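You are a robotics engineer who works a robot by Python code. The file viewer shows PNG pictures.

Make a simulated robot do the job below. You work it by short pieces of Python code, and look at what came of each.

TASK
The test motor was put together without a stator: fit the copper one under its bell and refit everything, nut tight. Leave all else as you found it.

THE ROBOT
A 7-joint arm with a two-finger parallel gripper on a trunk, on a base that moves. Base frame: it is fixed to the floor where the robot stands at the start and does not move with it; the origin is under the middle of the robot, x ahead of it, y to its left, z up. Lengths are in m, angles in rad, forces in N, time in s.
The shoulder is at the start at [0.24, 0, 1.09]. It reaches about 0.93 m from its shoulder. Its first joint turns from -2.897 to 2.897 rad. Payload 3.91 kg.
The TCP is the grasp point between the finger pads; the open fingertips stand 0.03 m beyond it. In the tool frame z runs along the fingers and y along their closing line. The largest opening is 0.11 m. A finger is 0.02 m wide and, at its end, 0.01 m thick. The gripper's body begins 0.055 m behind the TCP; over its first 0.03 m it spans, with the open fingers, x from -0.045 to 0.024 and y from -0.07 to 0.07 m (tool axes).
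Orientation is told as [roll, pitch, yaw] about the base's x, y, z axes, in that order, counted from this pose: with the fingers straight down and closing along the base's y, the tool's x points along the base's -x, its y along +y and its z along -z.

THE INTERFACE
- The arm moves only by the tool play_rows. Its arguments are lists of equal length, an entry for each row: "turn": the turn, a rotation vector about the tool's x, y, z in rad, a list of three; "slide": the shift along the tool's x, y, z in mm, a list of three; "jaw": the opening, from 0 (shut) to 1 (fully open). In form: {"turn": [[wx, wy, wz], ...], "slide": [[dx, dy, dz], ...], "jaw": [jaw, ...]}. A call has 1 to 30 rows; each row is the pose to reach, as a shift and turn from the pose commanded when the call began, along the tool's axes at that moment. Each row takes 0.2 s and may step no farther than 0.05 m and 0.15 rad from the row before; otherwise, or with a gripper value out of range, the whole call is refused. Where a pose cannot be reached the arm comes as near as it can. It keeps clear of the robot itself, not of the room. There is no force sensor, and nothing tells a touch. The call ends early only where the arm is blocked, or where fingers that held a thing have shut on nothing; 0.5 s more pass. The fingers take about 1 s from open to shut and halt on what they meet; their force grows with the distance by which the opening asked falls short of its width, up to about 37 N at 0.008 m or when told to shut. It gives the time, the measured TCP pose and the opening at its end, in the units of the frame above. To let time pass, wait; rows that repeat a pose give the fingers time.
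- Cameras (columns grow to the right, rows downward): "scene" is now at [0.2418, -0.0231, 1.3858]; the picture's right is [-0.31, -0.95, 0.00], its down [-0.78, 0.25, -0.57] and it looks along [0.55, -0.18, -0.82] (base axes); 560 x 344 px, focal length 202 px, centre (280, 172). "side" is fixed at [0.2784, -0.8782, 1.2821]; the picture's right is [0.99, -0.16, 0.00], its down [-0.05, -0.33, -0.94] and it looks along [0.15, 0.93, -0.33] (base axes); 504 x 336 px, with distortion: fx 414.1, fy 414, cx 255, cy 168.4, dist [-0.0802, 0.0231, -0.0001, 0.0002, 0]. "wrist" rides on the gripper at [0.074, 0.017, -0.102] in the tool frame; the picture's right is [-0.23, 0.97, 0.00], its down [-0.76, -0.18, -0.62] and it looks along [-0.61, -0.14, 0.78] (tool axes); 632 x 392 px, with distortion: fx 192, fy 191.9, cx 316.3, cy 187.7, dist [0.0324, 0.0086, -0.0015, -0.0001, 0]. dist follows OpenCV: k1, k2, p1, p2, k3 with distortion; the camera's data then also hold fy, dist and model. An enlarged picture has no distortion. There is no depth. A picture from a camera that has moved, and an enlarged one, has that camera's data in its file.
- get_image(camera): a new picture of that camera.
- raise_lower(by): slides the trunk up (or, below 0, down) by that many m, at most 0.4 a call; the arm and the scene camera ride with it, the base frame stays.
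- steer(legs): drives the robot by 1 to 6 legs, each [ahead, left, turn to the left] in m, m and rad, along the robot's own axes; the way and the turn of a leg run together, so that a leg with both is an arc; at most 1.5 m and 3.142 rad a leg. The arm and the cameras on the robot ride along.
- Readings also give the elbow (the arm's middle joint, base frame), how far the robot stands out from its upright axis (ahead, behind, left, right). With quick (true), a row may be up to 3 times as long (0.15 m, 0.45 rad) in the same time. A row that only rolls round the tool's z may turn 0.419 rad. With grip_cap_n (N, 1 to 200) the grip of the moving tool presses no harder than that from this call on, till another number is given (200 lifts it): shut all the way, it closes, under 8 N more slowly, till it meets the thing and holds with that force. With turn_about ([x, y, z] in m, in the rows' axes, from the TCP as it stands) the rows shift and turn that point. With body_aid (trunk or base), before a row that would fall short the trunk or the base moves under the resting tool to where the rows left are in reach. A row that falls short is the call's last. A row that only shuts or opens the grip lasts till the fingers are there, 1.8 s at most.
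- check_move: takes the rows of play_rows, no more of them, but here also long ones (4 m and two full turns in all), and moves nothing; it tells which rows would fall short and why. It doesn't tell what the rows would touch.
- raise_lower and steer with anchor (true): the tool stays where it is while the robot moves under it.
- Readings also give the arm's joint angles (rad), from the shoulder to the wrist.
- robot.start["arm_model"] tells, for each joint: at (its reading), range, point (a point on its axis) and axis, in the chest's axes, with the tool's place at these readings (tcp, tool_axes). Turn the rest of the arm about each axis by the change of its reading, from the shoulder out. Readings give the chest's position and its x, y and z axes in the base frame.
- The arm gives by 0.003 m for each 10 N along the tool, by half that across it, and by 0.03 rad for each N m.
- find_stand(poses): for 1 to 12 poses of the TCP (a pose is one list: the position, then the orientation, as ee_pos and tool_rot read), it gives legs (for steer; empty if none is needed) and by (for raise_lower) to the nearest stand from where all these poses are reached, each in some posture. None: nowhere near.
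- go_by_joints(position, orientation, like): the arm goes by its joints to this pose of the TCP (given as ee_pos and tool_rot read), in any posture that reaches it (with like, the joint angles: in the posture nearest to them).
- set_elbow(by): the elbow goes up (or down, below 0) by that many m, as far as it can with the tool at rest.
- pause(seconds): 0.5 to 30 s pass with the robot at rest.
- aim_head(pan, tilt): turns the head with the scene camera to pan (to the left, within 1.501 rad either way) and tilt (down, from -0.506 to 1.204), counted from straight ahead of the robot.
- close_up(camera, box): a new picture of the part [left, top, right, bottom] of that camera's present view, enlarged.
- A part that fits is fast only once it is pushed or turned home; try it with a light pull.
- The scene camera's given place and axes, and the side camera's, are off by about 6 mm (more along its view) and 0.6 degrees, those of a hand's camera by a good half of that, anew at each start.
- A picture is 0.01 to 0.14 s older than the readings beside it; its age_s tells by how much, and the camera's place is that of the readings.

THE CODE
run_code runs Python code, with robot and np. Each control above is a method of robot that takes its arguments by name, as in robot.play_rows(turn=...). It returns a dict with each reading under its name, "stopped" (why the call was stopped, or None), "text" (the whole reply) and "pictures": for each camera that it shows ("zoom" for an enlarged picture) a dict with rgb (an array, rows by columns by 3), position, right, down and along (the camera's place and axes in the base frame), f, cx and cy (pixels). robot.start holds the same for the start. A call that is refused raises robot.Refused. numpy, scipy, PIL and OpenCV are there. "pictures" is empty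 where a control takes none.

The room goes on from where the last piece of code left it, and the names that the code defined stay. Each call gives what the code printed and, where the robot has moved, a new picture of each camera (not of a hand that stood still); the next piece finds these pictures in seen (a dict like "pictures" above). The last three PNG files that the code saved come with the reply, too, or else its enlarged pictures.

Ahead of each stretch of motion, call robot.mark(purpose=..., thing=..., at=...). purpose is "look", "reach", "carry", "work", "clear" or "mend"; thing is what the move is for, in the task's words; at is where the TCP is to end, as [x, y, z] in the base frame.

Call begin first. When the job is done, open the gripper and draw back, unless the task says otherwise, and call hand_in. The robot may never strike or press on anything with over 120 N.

Request:
begin()

```text
The code runs in /workdir/runs/start0.
time: 0.0
ee_pos: [0.4882, -0.3346, 1.0998]
tool_rot: [-0.001, 0.0, 0.001]
width: 0.1098
joint angles: [-0.126, 1.937, 1.234, 1.929, 1.105, 1.735, 1.237]
elbow: [0.5739, 0.0109, 1.2291]
trunk travel left (down, up): [-0.605, 0.077]
robot x, y, heading: [0.0031, 0.0024, 0.001]
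stands out: [0.646, 0.34, 0.34, 0.405]
chest position: [0.1401, -0.0006, 1.09]
chest axes: [[1.0, 0.0, 0.0], [0.0, 1.0, 0.0], [0.0, 0.0, 1.0]]
head pan, tilt: [-0.311, 0.96]
at 0 s; pictures: scene, wrist, side
```

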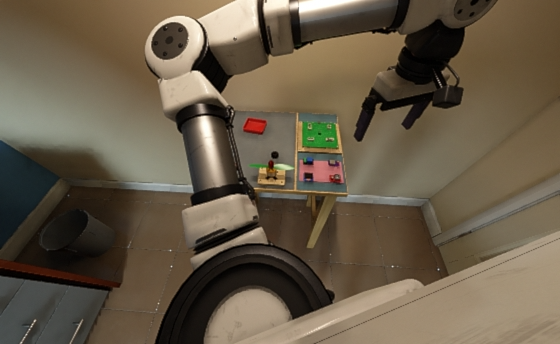

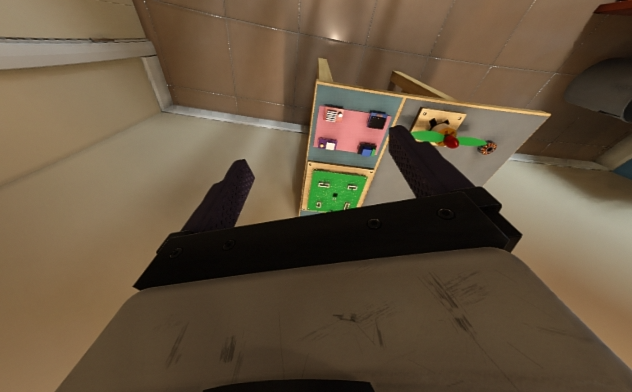

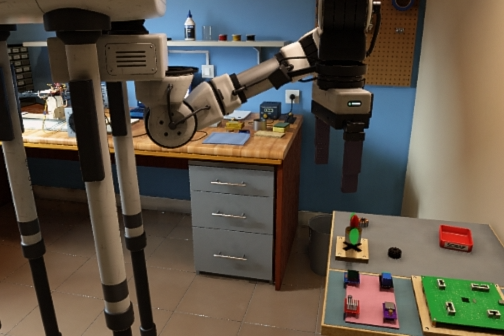

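```python
print(robot.start.keys())
print(robot.start['arm_model'])
from PIL import Image
def save(p,n):
    Image.fromarray(np.asarray(p['rgb']).astype(np.uint8)).save(n)
r1=robot.close_up(camera='scene',box=[230,135,310,195])
r2=robot.close_up(camera='side',box=[325,200,415,270])
r3=robot.close_up(camera='wrist',box=[400,95,510,170])
for i,r in enumerate([r1,r2,r3]):
    p=r['pictures']['zoom']; print({k:v for k,v in p.items() if k!='rgb'},p['rgb'].shape); save(p,f'z{i}.png')
```

```text
dict_keys(['stopped', 'text', 'time', 'ee_pos', 'tool_rot', 'width', 'joint angles', 'elbow', 'trunk travel left (down, up)', 'robot x, y, heading', 'stands out', 'chest position', 'chest axes', 'head pan, tilt', 'pictures', 'arm_model'])
{'at': [-0.12601, 1.93749, 1.2336, 1.92772, 1.10392, 1.73538, 1.23796], 'range': [[-2.86234, 2.86234], [-1.15192, 2.16421], [-2.56563, 2.56563], [0.03491, 2.56563], [-2.86234, 2.86234], [-2.00713, 2.00713], [-3.00197, 3.00197]], 'point': [[0.1, 0.0, 0.1], [0.1, 0.0, 0.0], [0.2, 0.0127, 0.0387], [0.4334, 0.0087, 0.14], [0.4269, -0.1065, 0.1745], [0.3479, -0.3347, 0.2147], [0.3479, -0.3347, 0.1447]], 'axis': [[0.0, 0.0, -1.0], [0.1257, -0.9921, 0.0], [0.9261, 0.1174, 0.3585], [0.3772, -0.2857, -0.881], [-0.3227, -0.9322, 0.1641], [0.945, -0.3271, -0.0002], [-0.0003, -0.0001, -1.0]], 'slides': [False, False, False, False, False, False, False], 'tcp': [0.3479, -0.3348, 0.0097], 'tool_axes': [[-1.0, 0.0004, 0.0003], [0.0004, 1.0, -0.0001], [-0.0003, -0.0001, -1.0]]}
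{'position': array([ 0.2418, -0.0231,  1.3858]), 'right': array([-0.3057, -0.9521,  0.    ]), 'down': array([-0.7802,  0.2505, -0.5731]), 'along': array([ 0.5457, -0.1752, -0.8195]), 'f': 1158.7, 'cx': 337.3, 'cy': 212.1, 'age_s': 0.017} (344, 560, 3)
{'position': array([ 0.2784, -0.8782,  1.2821]), 'right': array([ 0.9876, -0.1569,  0.    ]), 'down': array([-0.0522, -0.3289, -0.9429]), 'along': array([ 0.1479,  0.9313, -0.333 ]), 'f': 1919.9, 'cx': -287.7, 'cy': -147.1, 'age_s': 0.047} (332, 504, 3)
{'position': array([ 0.4136, -0.3183,  1.2015]), 'right': array([ 2.273e-01,  9.739e-01, -5.000e-04]), 'down': array([ 0.7622, -0.1775,  0.6225]), 'along': array([ 0.6061, -0.1418, -0.7826]), 'f': 1005.7, 'cx': -388.4, 'cy': 477.3, 'age_s': 0.032} (389, 632, 3)
at 0 s; pictures: z0.png, z1.png, z2.png
```

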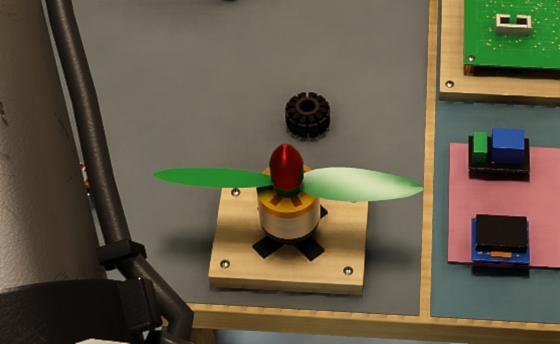

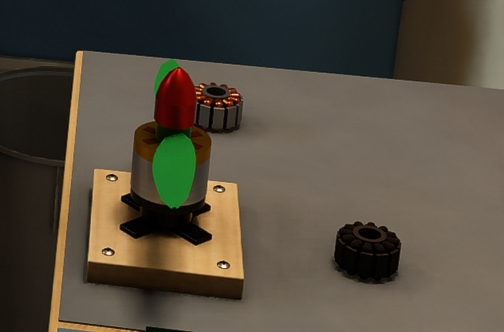

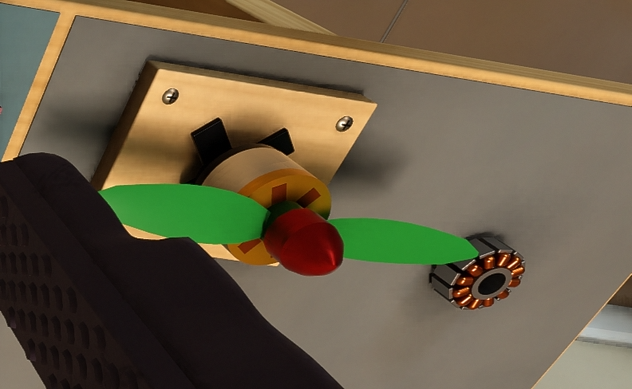

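```python
import cv2
Z={}
def cu(name,cam,box,scale=2):
    p=robot.close_up(camera=cam,box=box)['pictures']['zoom']; Z[name]=p
    im=Image.fromarray(np.asarray(p['rgb']).astype(np.uint8))
    im=im.resize((im.width*scale,im.height*scale),Image.BICUBIC); im.save(name+'.png')
    return p
cu('a_sc','scene',[245,148,295,190])
cu('a_si','side',[328,208,388,268])
cu('a_wr','wrist',[420,108,500,162])
for k in Z: print(k,Z[k]['rgb'].shape,Z[k]['f'],Z[k]['cx'],Z[k]['cy'])
print({k:v for k,v in robot.start['pictures']['wrist'].items() if k!='rgb'})
```

```text
a_sc (344, 560, 3) 1655.3 361.9 196.6
a_si (332, 504, 3) 2247.4 -312.2 -215.9
a_wr (389, 632, 3) 1394.0 -698.2 568.1
{'position': array([ 0.4136, -0.3183,  1.2015]), 'right': array([ 2.273e-01,  9.739e-01, -5.000e-04]), 'down': array([ 0.7622, -0.1775,  0.6225]), 'along': array([ 0.6061, -0.1418, -0.7826]), 'f': 192.0, 'cx': 316.3, 'cy': 187.7, 'fy': 191.9, 'dist': array([ 0.0324,  0.0086, -0.0015, -0.0001,  0.    ]), 'model': 'radial', 'age_s': 0.032}
at 0 s; pictures: a_sc.png, a_si.png, a_wr.png
```

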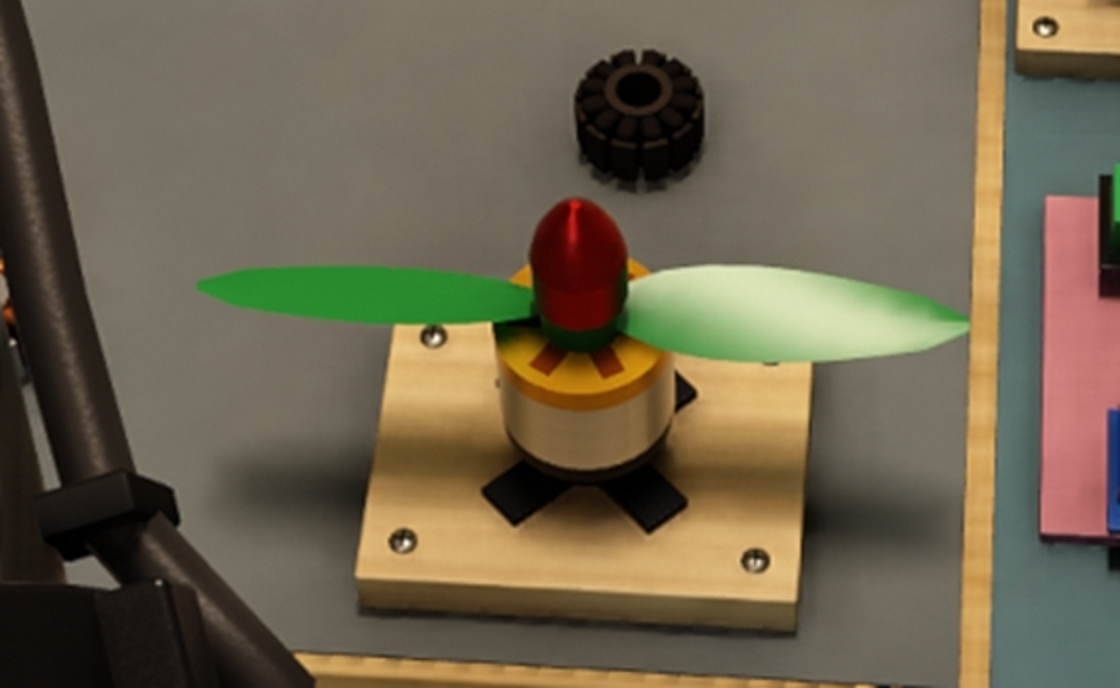

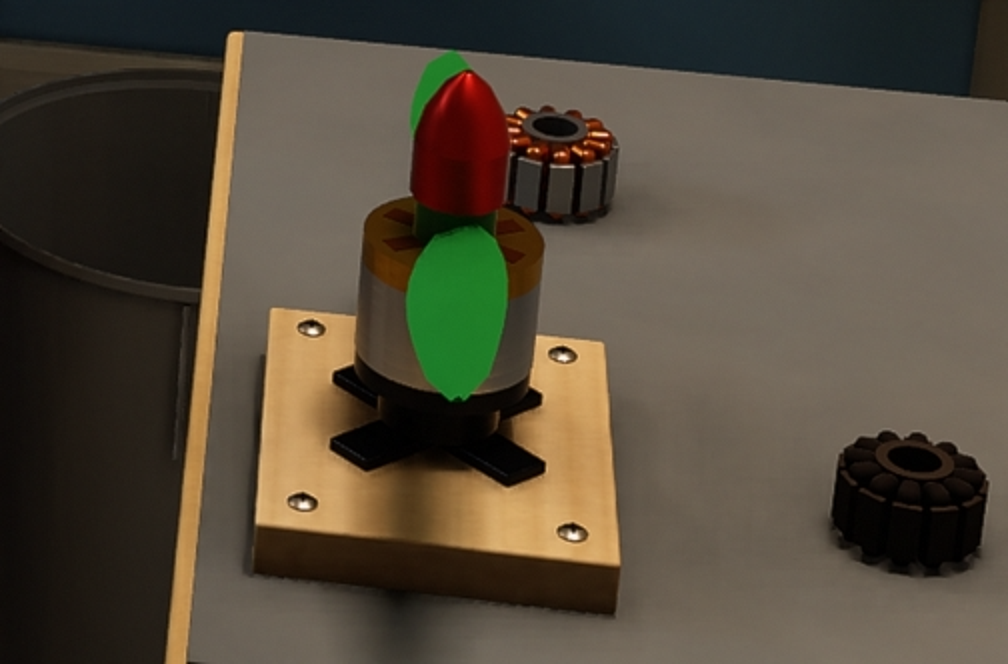

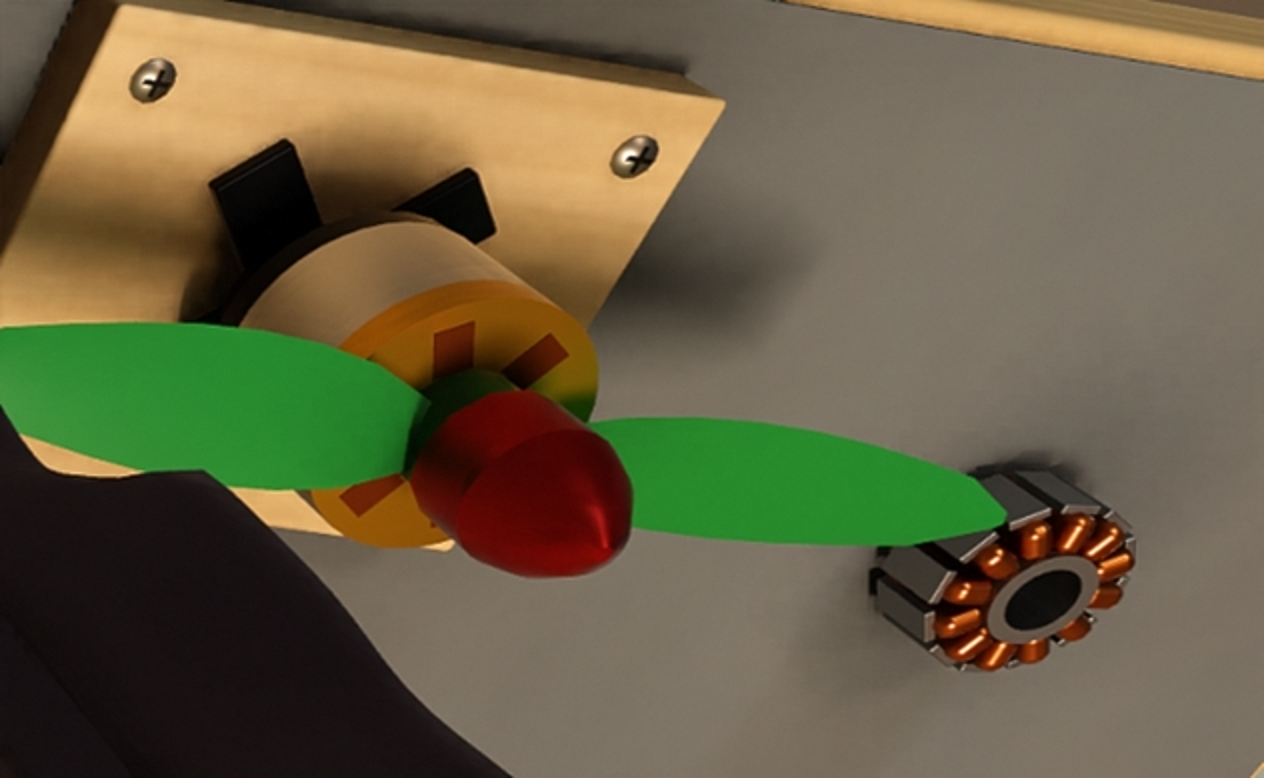

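```python
def ray(p,u,v,s=2):
    u=(u+0.5)/s-0.5; v=(v+0.5)/s-0.5
    d=np.array(p['right'])*(u-p['cx'])/p['f']+np.array(p['down'])*(v-p['cy'])/p['f']+np.array(p['along'])
    return np.array(p['position']),d/np.linalg.norm(d)
def tri(obs):
    A=np.zeros((3,3));b=np.zeros(3);R=[]
    for n,u,v in obs:
        o,d=ray(Z[n],u,v);M=np.eye(3)-np.outer(d,d);A+=M;b+=M@o;R.append((o,M))
    x=np.linalg.solve(A,b)
    return x,[round(1000*np.linalg.norm(M@(x-o)),1) for o,M in R]
def onz(n,u,v,z):
    o,d=ray(Z[n],u,v);return o+d*(z-o[2])/d[2]
def proj(n,X,s=2):
    p=Z[n];d=np.array(X)-p['position'];z=d@p['along']
    return (np.stack([p['cx']+p['f']*(d@p['right'])/z,p['cy']+p['f']*(d@p['down'])/z],-1)+0.5)*s-0.5
np.set_printoptions(precision=4,suppress=True)
P0={'tip':[('a_sc',575,203),('a_si',467,70),('a_wr',610,542)],
's_nl':[('a_sc',402,540),('a_si',311,327),('a_wr',634,157)],
's_nr':[('a_sc',755,560),('a_si',302,502),('a_wr',152,80)],
's_fl':[('a_sc',433,336),('a_si',562,354)],
'c_nl':[('a_sc',357,577),('a_si',271,308),('a_wr',725,101)],
'c_nr':[('a_sc',797,602),('a_si',256,526)],
'pl':[('a_sc',197,287),('a_si',452,52),('a_wr',1005,515)],
'pr':[('a_sc',970,325),('a_si',458,400)],
'cop':[('a_si',555,125),('a_wr',1043,600)],
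'blk':[('a_sc',638,89),('a_si',914,459)],
'b_nr':[('a_sc',795,632),('a_si',254,571)]}
for k,o in P0.items(): print(k,*tri(o))
cu('b_sc','scene',[215,100,355,200]);cu('b_si','side',[320,195,504,336])
```

```text
tip [ 0.6195 -0.1155  0.892 ] [np.float64(1.5), np.float64(1.0), np.float64(1.0)]
s_nl [ 0.6091 -0.0721  0.8114] [np.float64(0.6), np.float64(1.2), np.float64(1.2)]
s_nr [ 0.5824 -0.1394  0.8117] [np.float64(0.4), np.float64(1.1), np.float64(1.0)]
s_fl [ 0.6566 -0.091   0.8118] [np.float64(0.7), np.float64(0.7)]
c_nl [ 0.6041 -0.0611  0.8105] [np.float64(0.4), np.float64(1.1), np.float64(1.1)]
c_nr [ 0.5706 -0.1443  0.8106] [np.float64(0.5), np.float64(0.5)]
pl [ 0.6475 -0.0443  0.8599] [np.float64(0.9), np.float64(1.1), np.float64(1.0)]
pr [ 0.5915 -0.1862  0.8608] [np.float64(0.7), np.float64(0.7)]
cop [ 0.6914 -0.0034  0.8193] [np.float64(0.7), np.float64(0.7)]
blk [ 0.7043 -0.1515  0.8176] [np.float64(0.8), np.float64(0.8)]
b_nr [ 0.5705 -0.1439  0.7999] [np.float64(0.0), np.float64(0.0)]
at 0 s; pictures: b_sc.png, b_si.png
```

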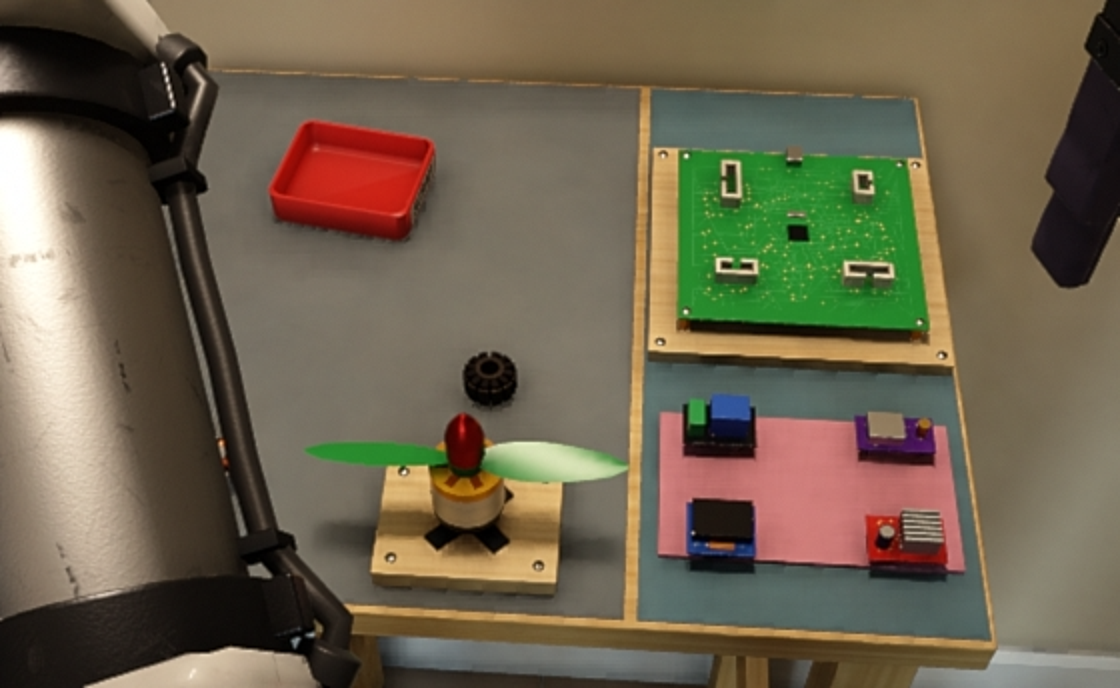

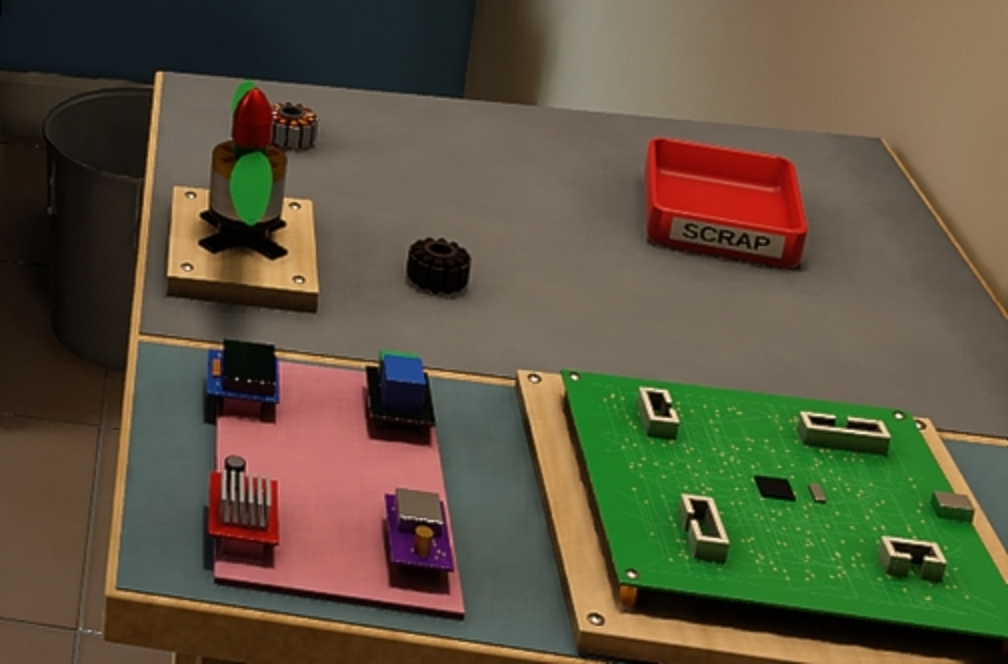

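```python
cu('f_si','side',[295,110,385,200]);cu('f_sc','scene',[345,80,435,150]);cu('f_wr','wrist',[170,90,470,270])
```

```text
at 0 s; pictures: f_si.png, f_sc.png, f_wr.png
```

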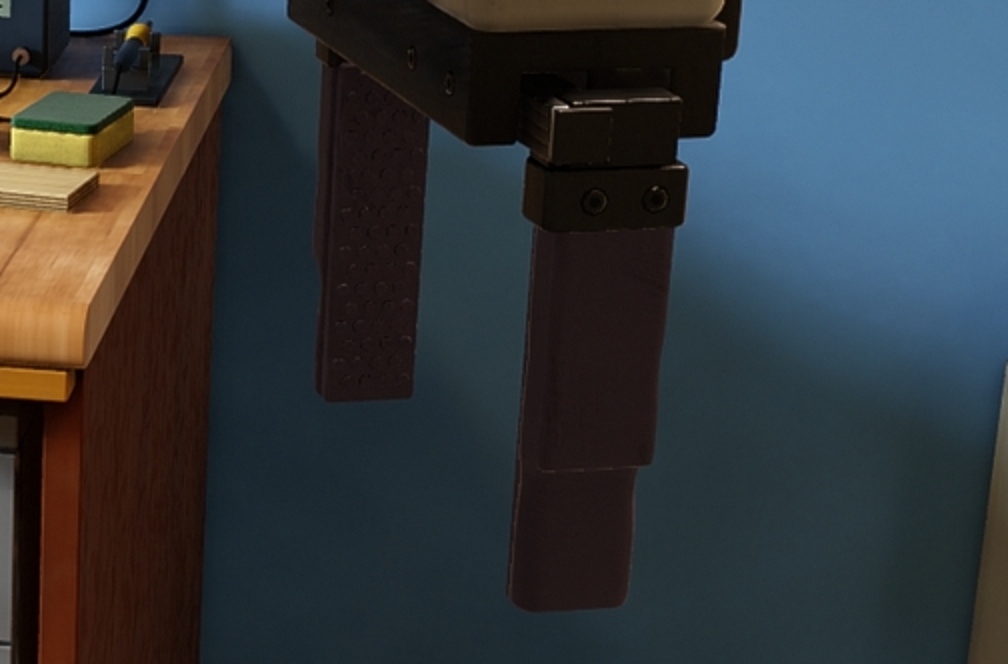

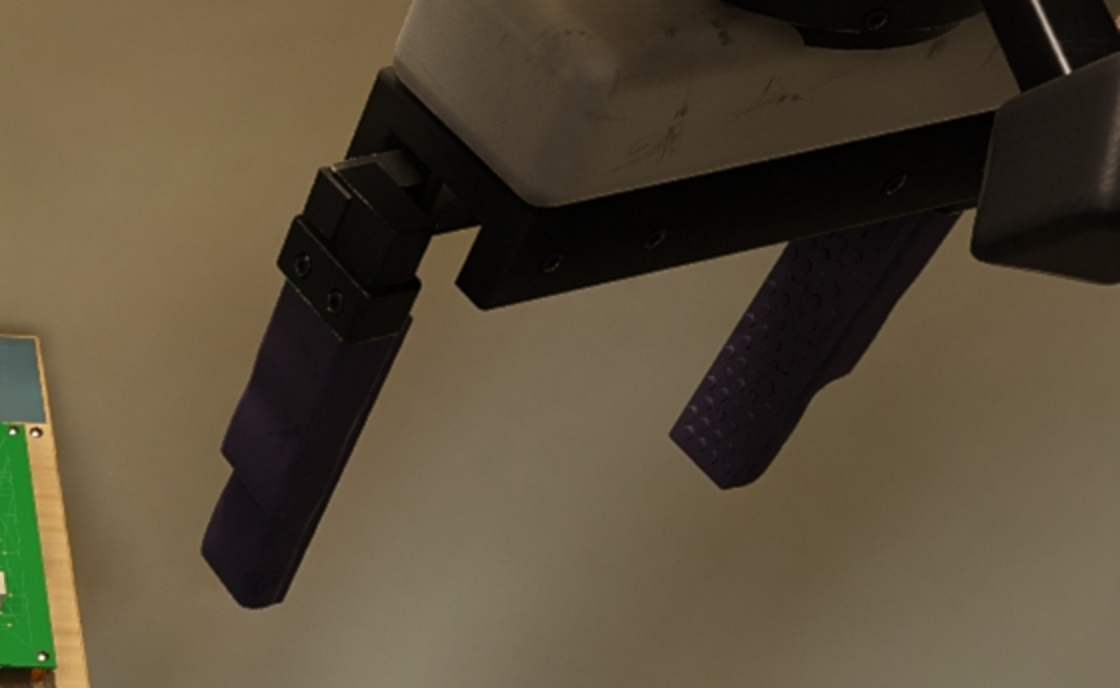

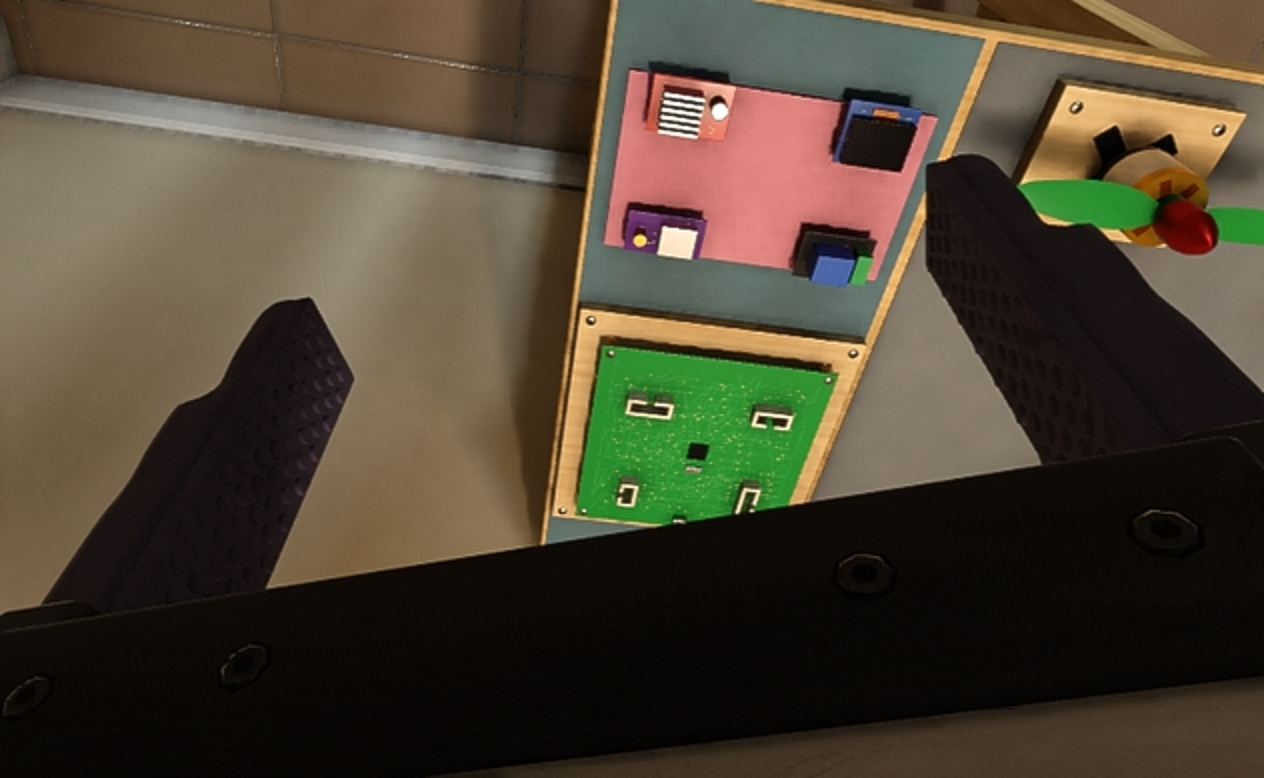

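```python
from scipy.spatial.transform import Rotation as Rot
R0=np.diag([-1.,1,-1])
def Rt(rpy): return Rot.from_euler('xyz',rpy).as_matrix()@R0
ee=np.array(robot.start['ee_pos']);Re=Rt(robot.start['tool_rot'])
for n in ['f_si','f_sc','f_wr']:
    print(n,[(sx,sy,proj(n,ee+Re@np.array([sx*.01,sy*.055,.03])).round(0).tolist()) for sy in(1,-1) for sx in(1,-1)])
print(tri([('f_si',326,402),('f_sc',722,489),('f_wr',927,165)]))
print(tri([('f_si',412,398),('f_sc',669,435),('f_wr',927,268)]))
print(tri([('f_sc',283,601),('f_wr',927,165)]))
print(tri([('f_si',326,402),('f_sc',283,601),('f_wr',927,165)]))
print(tri([('f_sc',722,489),('f_wr',311,297)]))
print(tri([('f_sc',669,435),('f_wr',354,378)]))
def circ(c,r,z,n=72):
    a=np.linspace(0,2*np.pi,n);return np.stack([c[0]+r*np.cos(a),c[1]+r*np.sin(a),z+0*a],1)
def overlay(n,curves,out=None,pf=None):
    im=np.array(Image.open(n+'.png'))
    for c in curves:
        q=(pf or proj)(n,c)
        cv2.polylines(im,[np.round(q*16).astype(np.int32)],False,(0,255,255),1,cv2.LINE_AA,4)
    Image.fromarray(im).save(out or 'o_'+n+'.png')
M=np.array([0.6195,-0.1155])
cs=[circ(M,.0093,.8655),circ(M,.0093,.8765),circ(M,.018,.855),circ(M,.018,.828),circ([.6914,-.0034],.015,.817),circ([.6914,-.0034],.005,.8193),circ([.7043,-.1515],.015,.815)]
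for n in ['a_sc','a_si','a_wr']: overlay(n,cs)
```

```text
f_si [(1, 1, [354.0, 398.0]), (-1, 1, [443.0, 394.0]), (1, -1, [537.0, 589.0]), (-1, -1, [640.0, 582.0])]
f_sc [(1, 1, [268.0, 595.0]), (-1, 1, [222.0, 533.0]), (1, -1, [695.0, 486.0]), (-1, -1, [640.0, 429.0])]
f_wr [(1, 1, [934.0, 181.0]), (-1, 1, [933.0, 286.0]), (1, -1, [320.0, 313.0]), (-1, -1, [365.0, 397.0])]
(array([ 0.4492, -0.3201,  1.1079]), [np.float64(23.8), np.float64(22.6), np.float64(27.7)])
(array([ 0.4648, -0.3204,  1.1074]), [np.float64(24.0), np.float64(22.4), np.float64(27.9)])
(array([ 0.4748, -0.2809,  1.0706]), [np.float64(0.1), np.float64(0.1)])
(array([ 0.4735, -0.2806,  1.0705]), [np.float64(2.3), np.float64(1.2), np.float64(1.2)])
(array([ 0.4706, -0.3858,  1.0775]), [np.float64(0.6), np.float64(0.6)])
(array([ 0.4883, -0.3854,  1.0778]), [np.float64(0.2), np.float64(0.2)])
at 0 s; pictures: o_a_sc.png, o_a_si.png, o_a_wr.png
```

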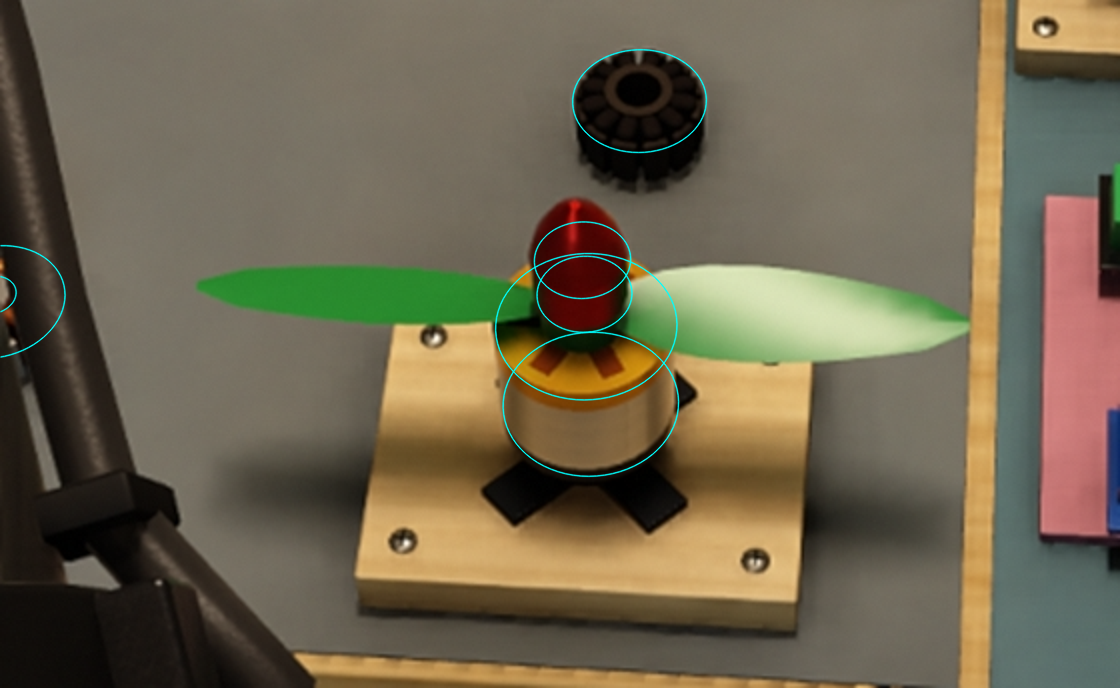

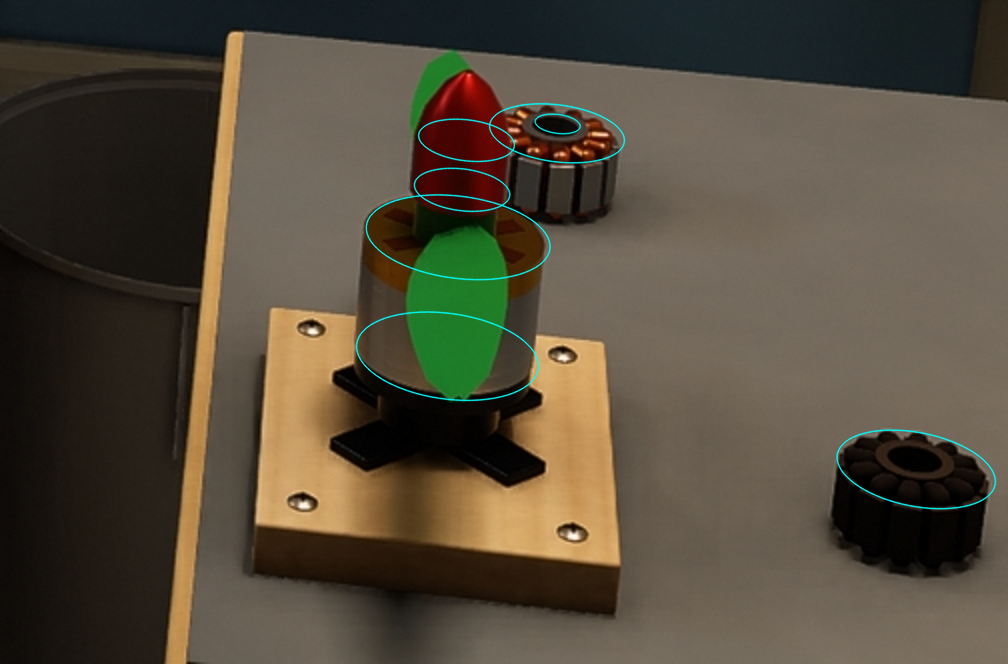

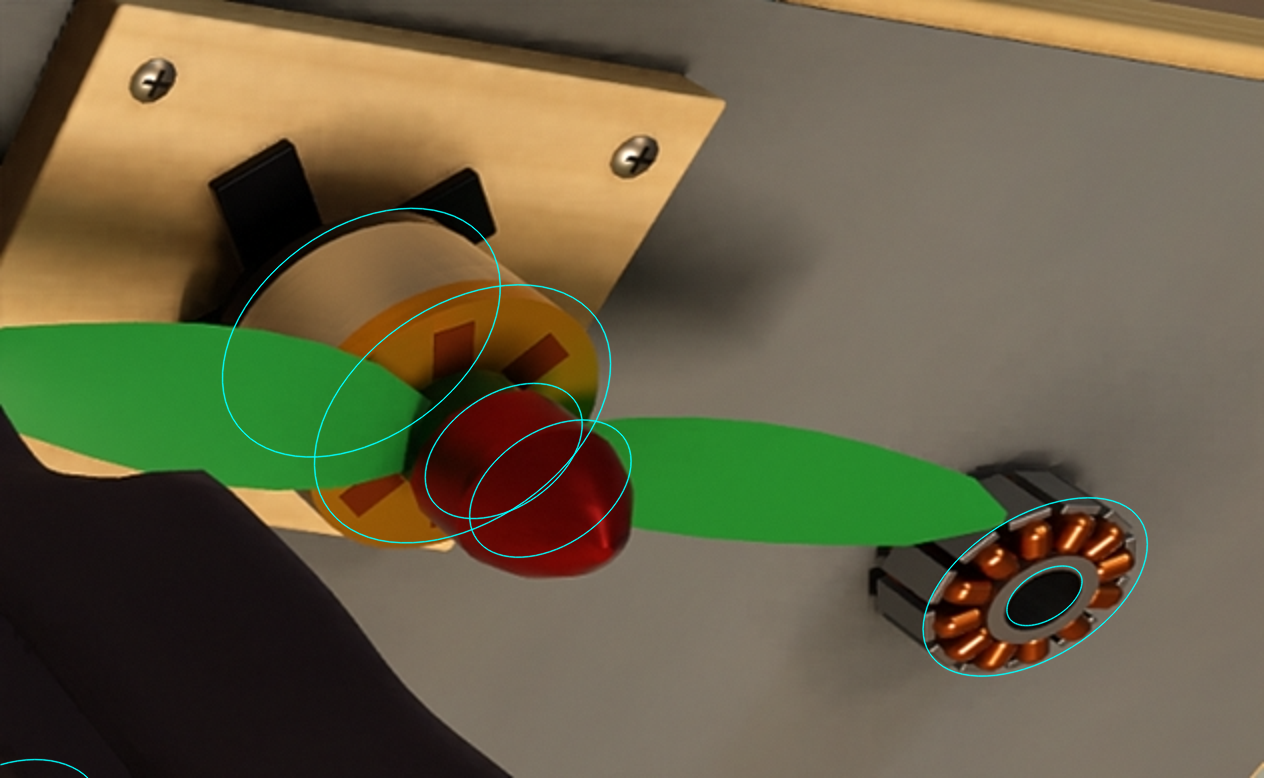

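```python
def Ry(yaw): return Rot.from_euler('z',yaw).as_matrix()@R0
S={'p':ee.copy(),'yaw':0.0,'jaw':1.0}
LOG=[]
def rows_of(poses):
    Rc=Ry(S['yaw'])
    return dict(turn=[[0,0,float(-(y-S['yaw']))] for p,y,j in poses],
                slide=[(1000*Rc.T@(np.array(p)-S['p'])).tolist() for p,y,j in poses],
                jaw=[float(j) for p,y,j in poses])
def show(r):
    print('t',r['time'],'ee',r['ee_pos'],'rot',r['tool_rot'],'w',r['width'],'stop',r['stopped'],'\n  q',r['joint angles'],'cmd',S['p'],round(S['yaw'],3),'chest',r['chest position'])
for y in [-1.0,-1.5,-1.946,-2.3]:
    r=robot.check_move(**rows_of([([.62,-.1155,.95],y,.4),([.62,-.1155,.897],y,.4)]))
    print(y,r['text'])
r=robot.check_move(**rows_of([([.62,-.1155,.95],-1.2,.4)]+[([.62,-.1155,.897],y,.4) for y in np.arange(-1.2,5.5,.4)]))
print(r['text'])
```

```text
-1.0 every row is in reach
-1.5 would fall short: row 1, 2 (row 1: joint 6, 7 at its end (1 is at the shoulder); short by 0.029 m and 0.157 rad; another posture of the arm reaches the last pose; with body_aid the robot looks for a place from which the rows are in reach)
-1.946 would fall short: row 1, 2 (row 1: joint 7 at its end (1 is at the shoulder); short by 0.073 m and 0.489 rad; another posture of the arm reaches the last pose; with body_aid the robot looks for a place from which the rows are in reach)
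-2.3 would fall short: row 1, 2 (row 1: joint 6, 7 at its end (1 is at the shoulder); short by 0.097 m and 0.768 rad; another posture of the arm reaches the last pose; with body_aid the robot looks for a place from which the rows are in reach)
would fall short: row 18 (row 18: joint 2, 7 at its end (1 is at the shoulder); short by 0.002 m and 0.297 rad; another posture of the arm reaches the last pose; with body_aid the robot looks for a place from which the rows are in reach)
at 0 s; pictures: scene, wrist, side
```

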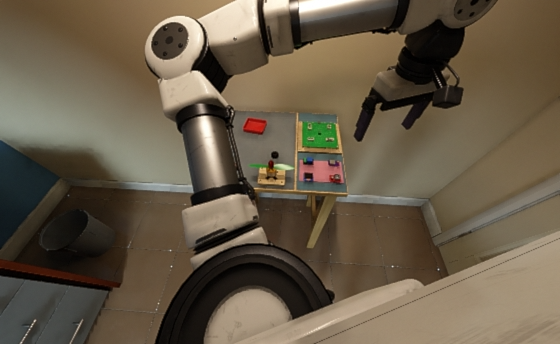

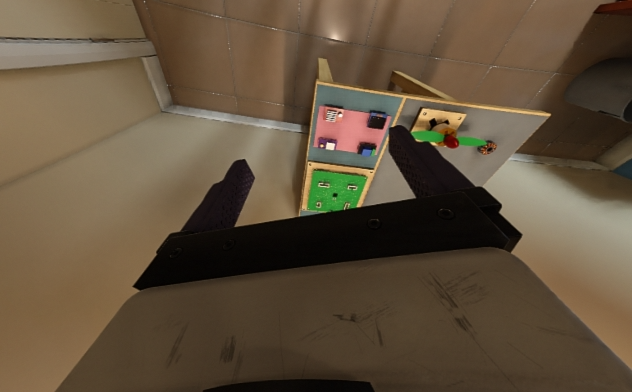

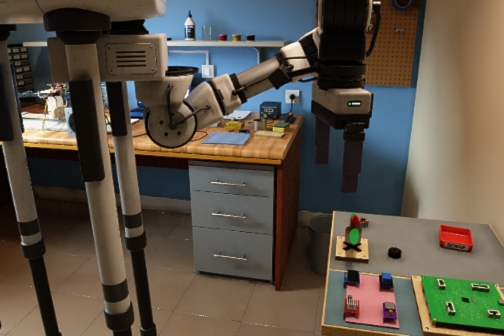

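```python
POSE={}
last=robot.start
def cu(name,cam,box,scale=2,gamma=1.0):
    r=robot.close_up(camera=cam,box=[int(round(b)) for b in box]);p=r['pictures']['zoom']; Z[name]=p
    POSE[name]=dict(cam=cam,ee=np.array(last['ee_pos']),rot=np.array(last['tool_rot']),w=last['width'],cmd=S['p'].copy(),yaw=S['yaw'])
    a=np.asarray(p['rgb']).astype(float)
    a=(255*(a/255)**gamma).astype(np.uint8)
    im=Image.fromarray(a)
    im=im.resize((im.width*scale,im.height*scale),Image.BICUBIC); im.save(name+'.png')
    return r
for n in Z: POSE[n]=dict(cam={'sc':'scene','si':'side','wr':'wrist'}[n[-2:]],ee=ee.copy(),rot=np.array(last['tool_rot']),w=last['width'],cmd=S['p'].copy(),yaw=0)
r=cu('g1_wr','wrist',[195,140,300,205],gamma=.6);print(r.keys(),r['text'])
cu('g2_wr','wrist',[345,105,450,170],gamma=.6)
cu('g_si','side',[300,140,384,196],gamma=.5);
```

```text
dict_keys(['stopped', 'text', '6.01 times; it has an f, cx and cy of its own', 'pictures']) 6.01 times; it has an f, cx and cy of its own
at 0 s; pictures: g1_wr.png, g2_wr.png, g_si.png
```

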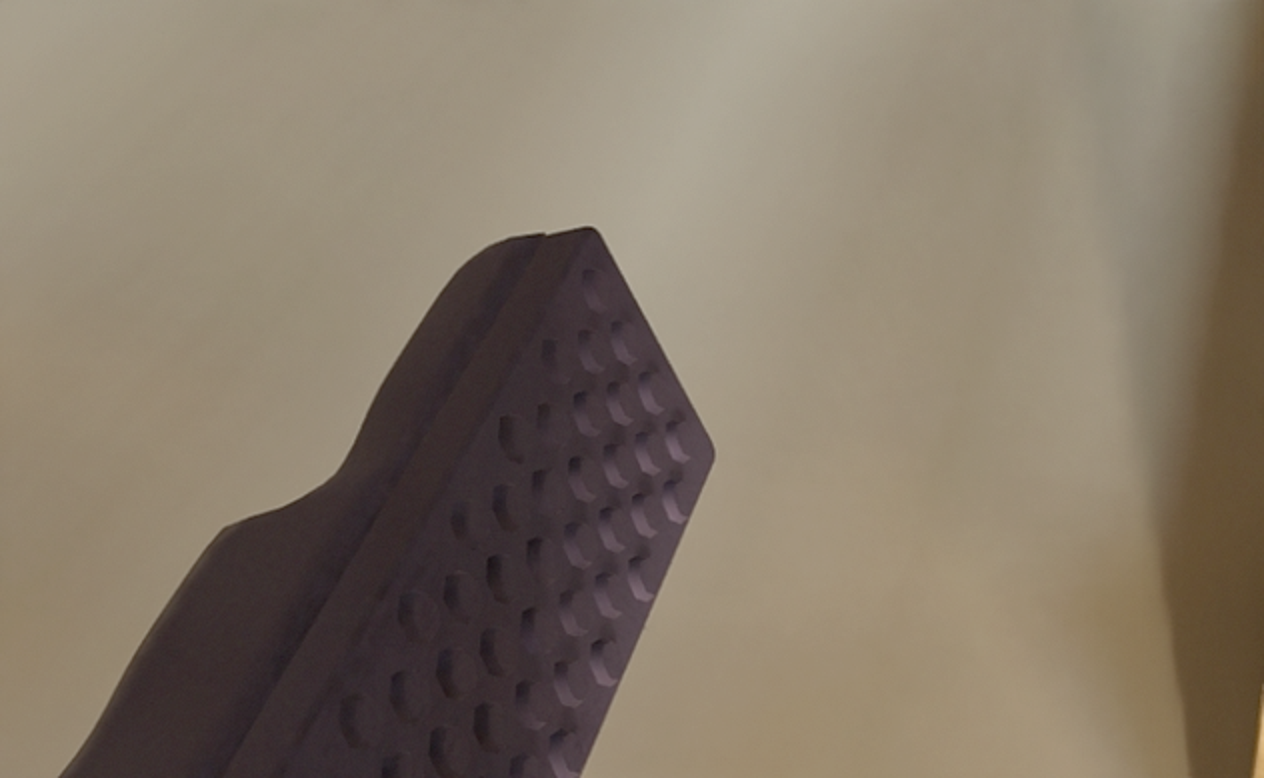

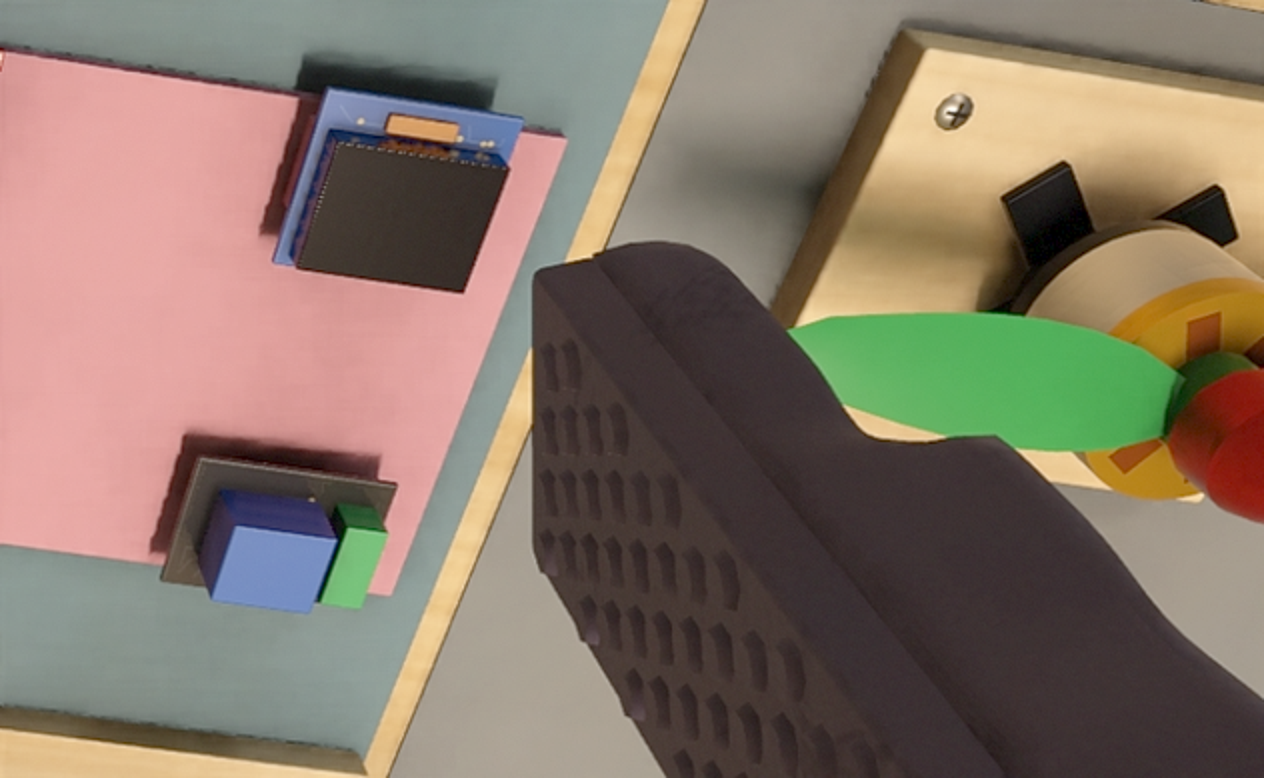

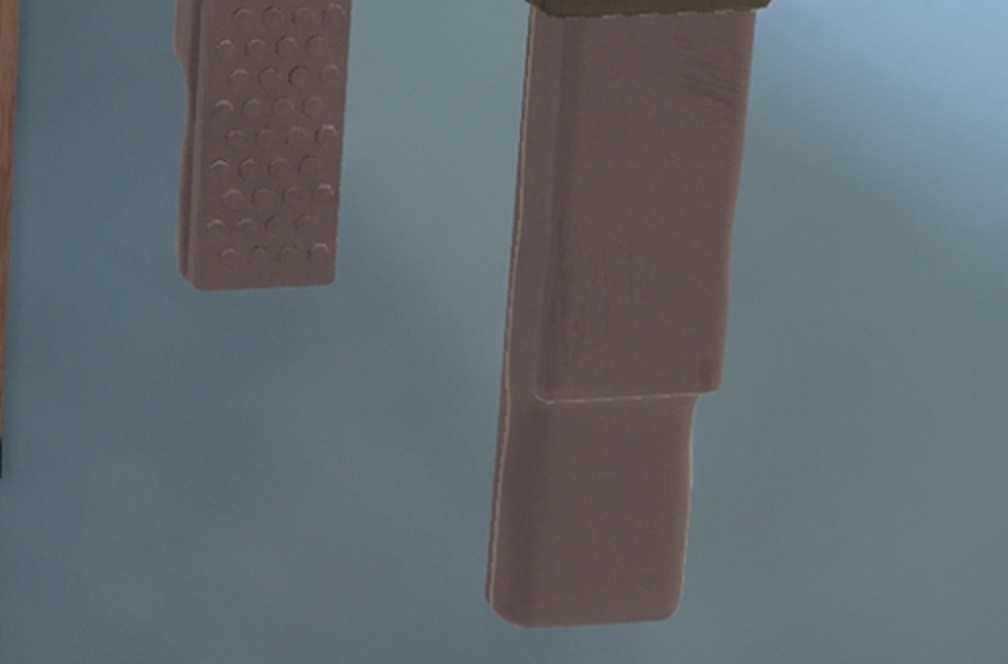

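```python
def play(poses,**kw):
    global last
    r=robot.play_rows(**rows_of(poses),**kw)
    last=r
    p,y,j=poses[-1]
    S['p']=np.array(p,float);S['yaw']=float(y);S['jaw']=float(j)
    LOG.append((S['p'].copy(),S['yaw'],np.array(r['ee_pos']),np.array(r['tool_rot']),r['width'],r['joint angles']))
    show(r)
    if r['stopped']: print('STOPPED',r['text']); raise RuntimeError('stopped')
    return r
def ease(t): return 0.5-0.5*np.cos(np.pi*t)
def bez(P,t):
    P=[np.array(p,float) for p in P]
    while len(P)>1: P=[a+(b-a)*t for a,b in zip(P,P[1:])]
    return P[0]
def path(ctrl,yaw=None,jaw=None,step=.035,dy=.13,start=None,nmin=2):
    p0,y0,j0=start or (S['p'],S['yaw'],S['jaw'])
    yaw=y0 if yaw is None else yaw; jaw=j0 if jaw is None else jaw
    T=np.linspace(0,1,200);C=np.array([bez([p0]+list(ctrl),t) for t in T])
    L=np.r_[0,np.cumsum(np.linalg.norm(np.diff(C,axis=0),axis=1))]
    n=max(nmin,int(np.ceil(np.pi/2*max(L[-1]/step,abs(yaw-y0)/dy))))
    out=[]
    for i in range(1,n+1):
        s=ease(i/n)
        p=np.array([np.interp(s*L[-1],L,C[:,k]) for k in range(3)]) if L[-1]>1e-9 else C[-1]
        out.append((p,y0+(yaw-y0)*s,j0+(jaw-j0)*s))
    return out
tgt=[.621,-.1155,.935]
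robot.mark(purpose='reach',thing='nut',at=[.621,-.1155,.897])
play(path([[.60,-.15,1.06],[.621,-.1155,1.02],tgt],yaw=-0.9,jaw=.36))
```

```text
t 3.8 ee [0.6213, -0.1153, 0.9337] rot [-0.002, 0.001, -0.901] w 0.0391 stop None 
  q [-0.787, 1.599, 1.447, 2.161, 1.477, 1.658, 2.662] cmd [ 0.621  -0.1155  0.935 ] -0.9 chest [0.1401, -0.0006, 1.0897]
at 4 s; pictures: scene, wrist, side
```

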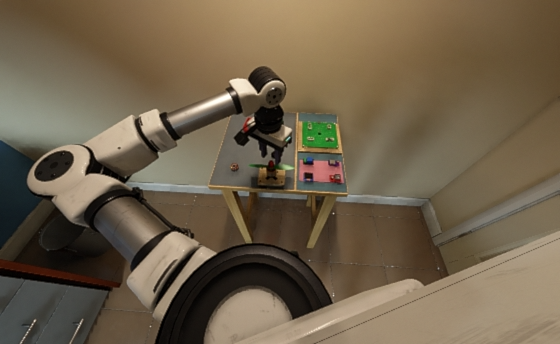

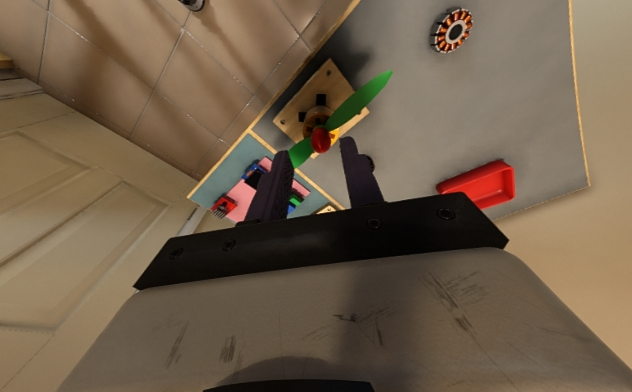

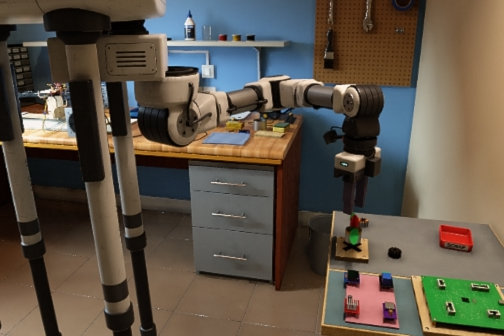

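```python
cu('h_wr','wrist',[225,50,420,180],gamma=.7);cu('h_si','side',[315,190,395,265],gamma=.7);cu('h_sc','scene',[222,135,312,192],gamma=.7);
```

```text
at 4 s; pictures: h_wr.png, h_si.png, h_sc.png
```

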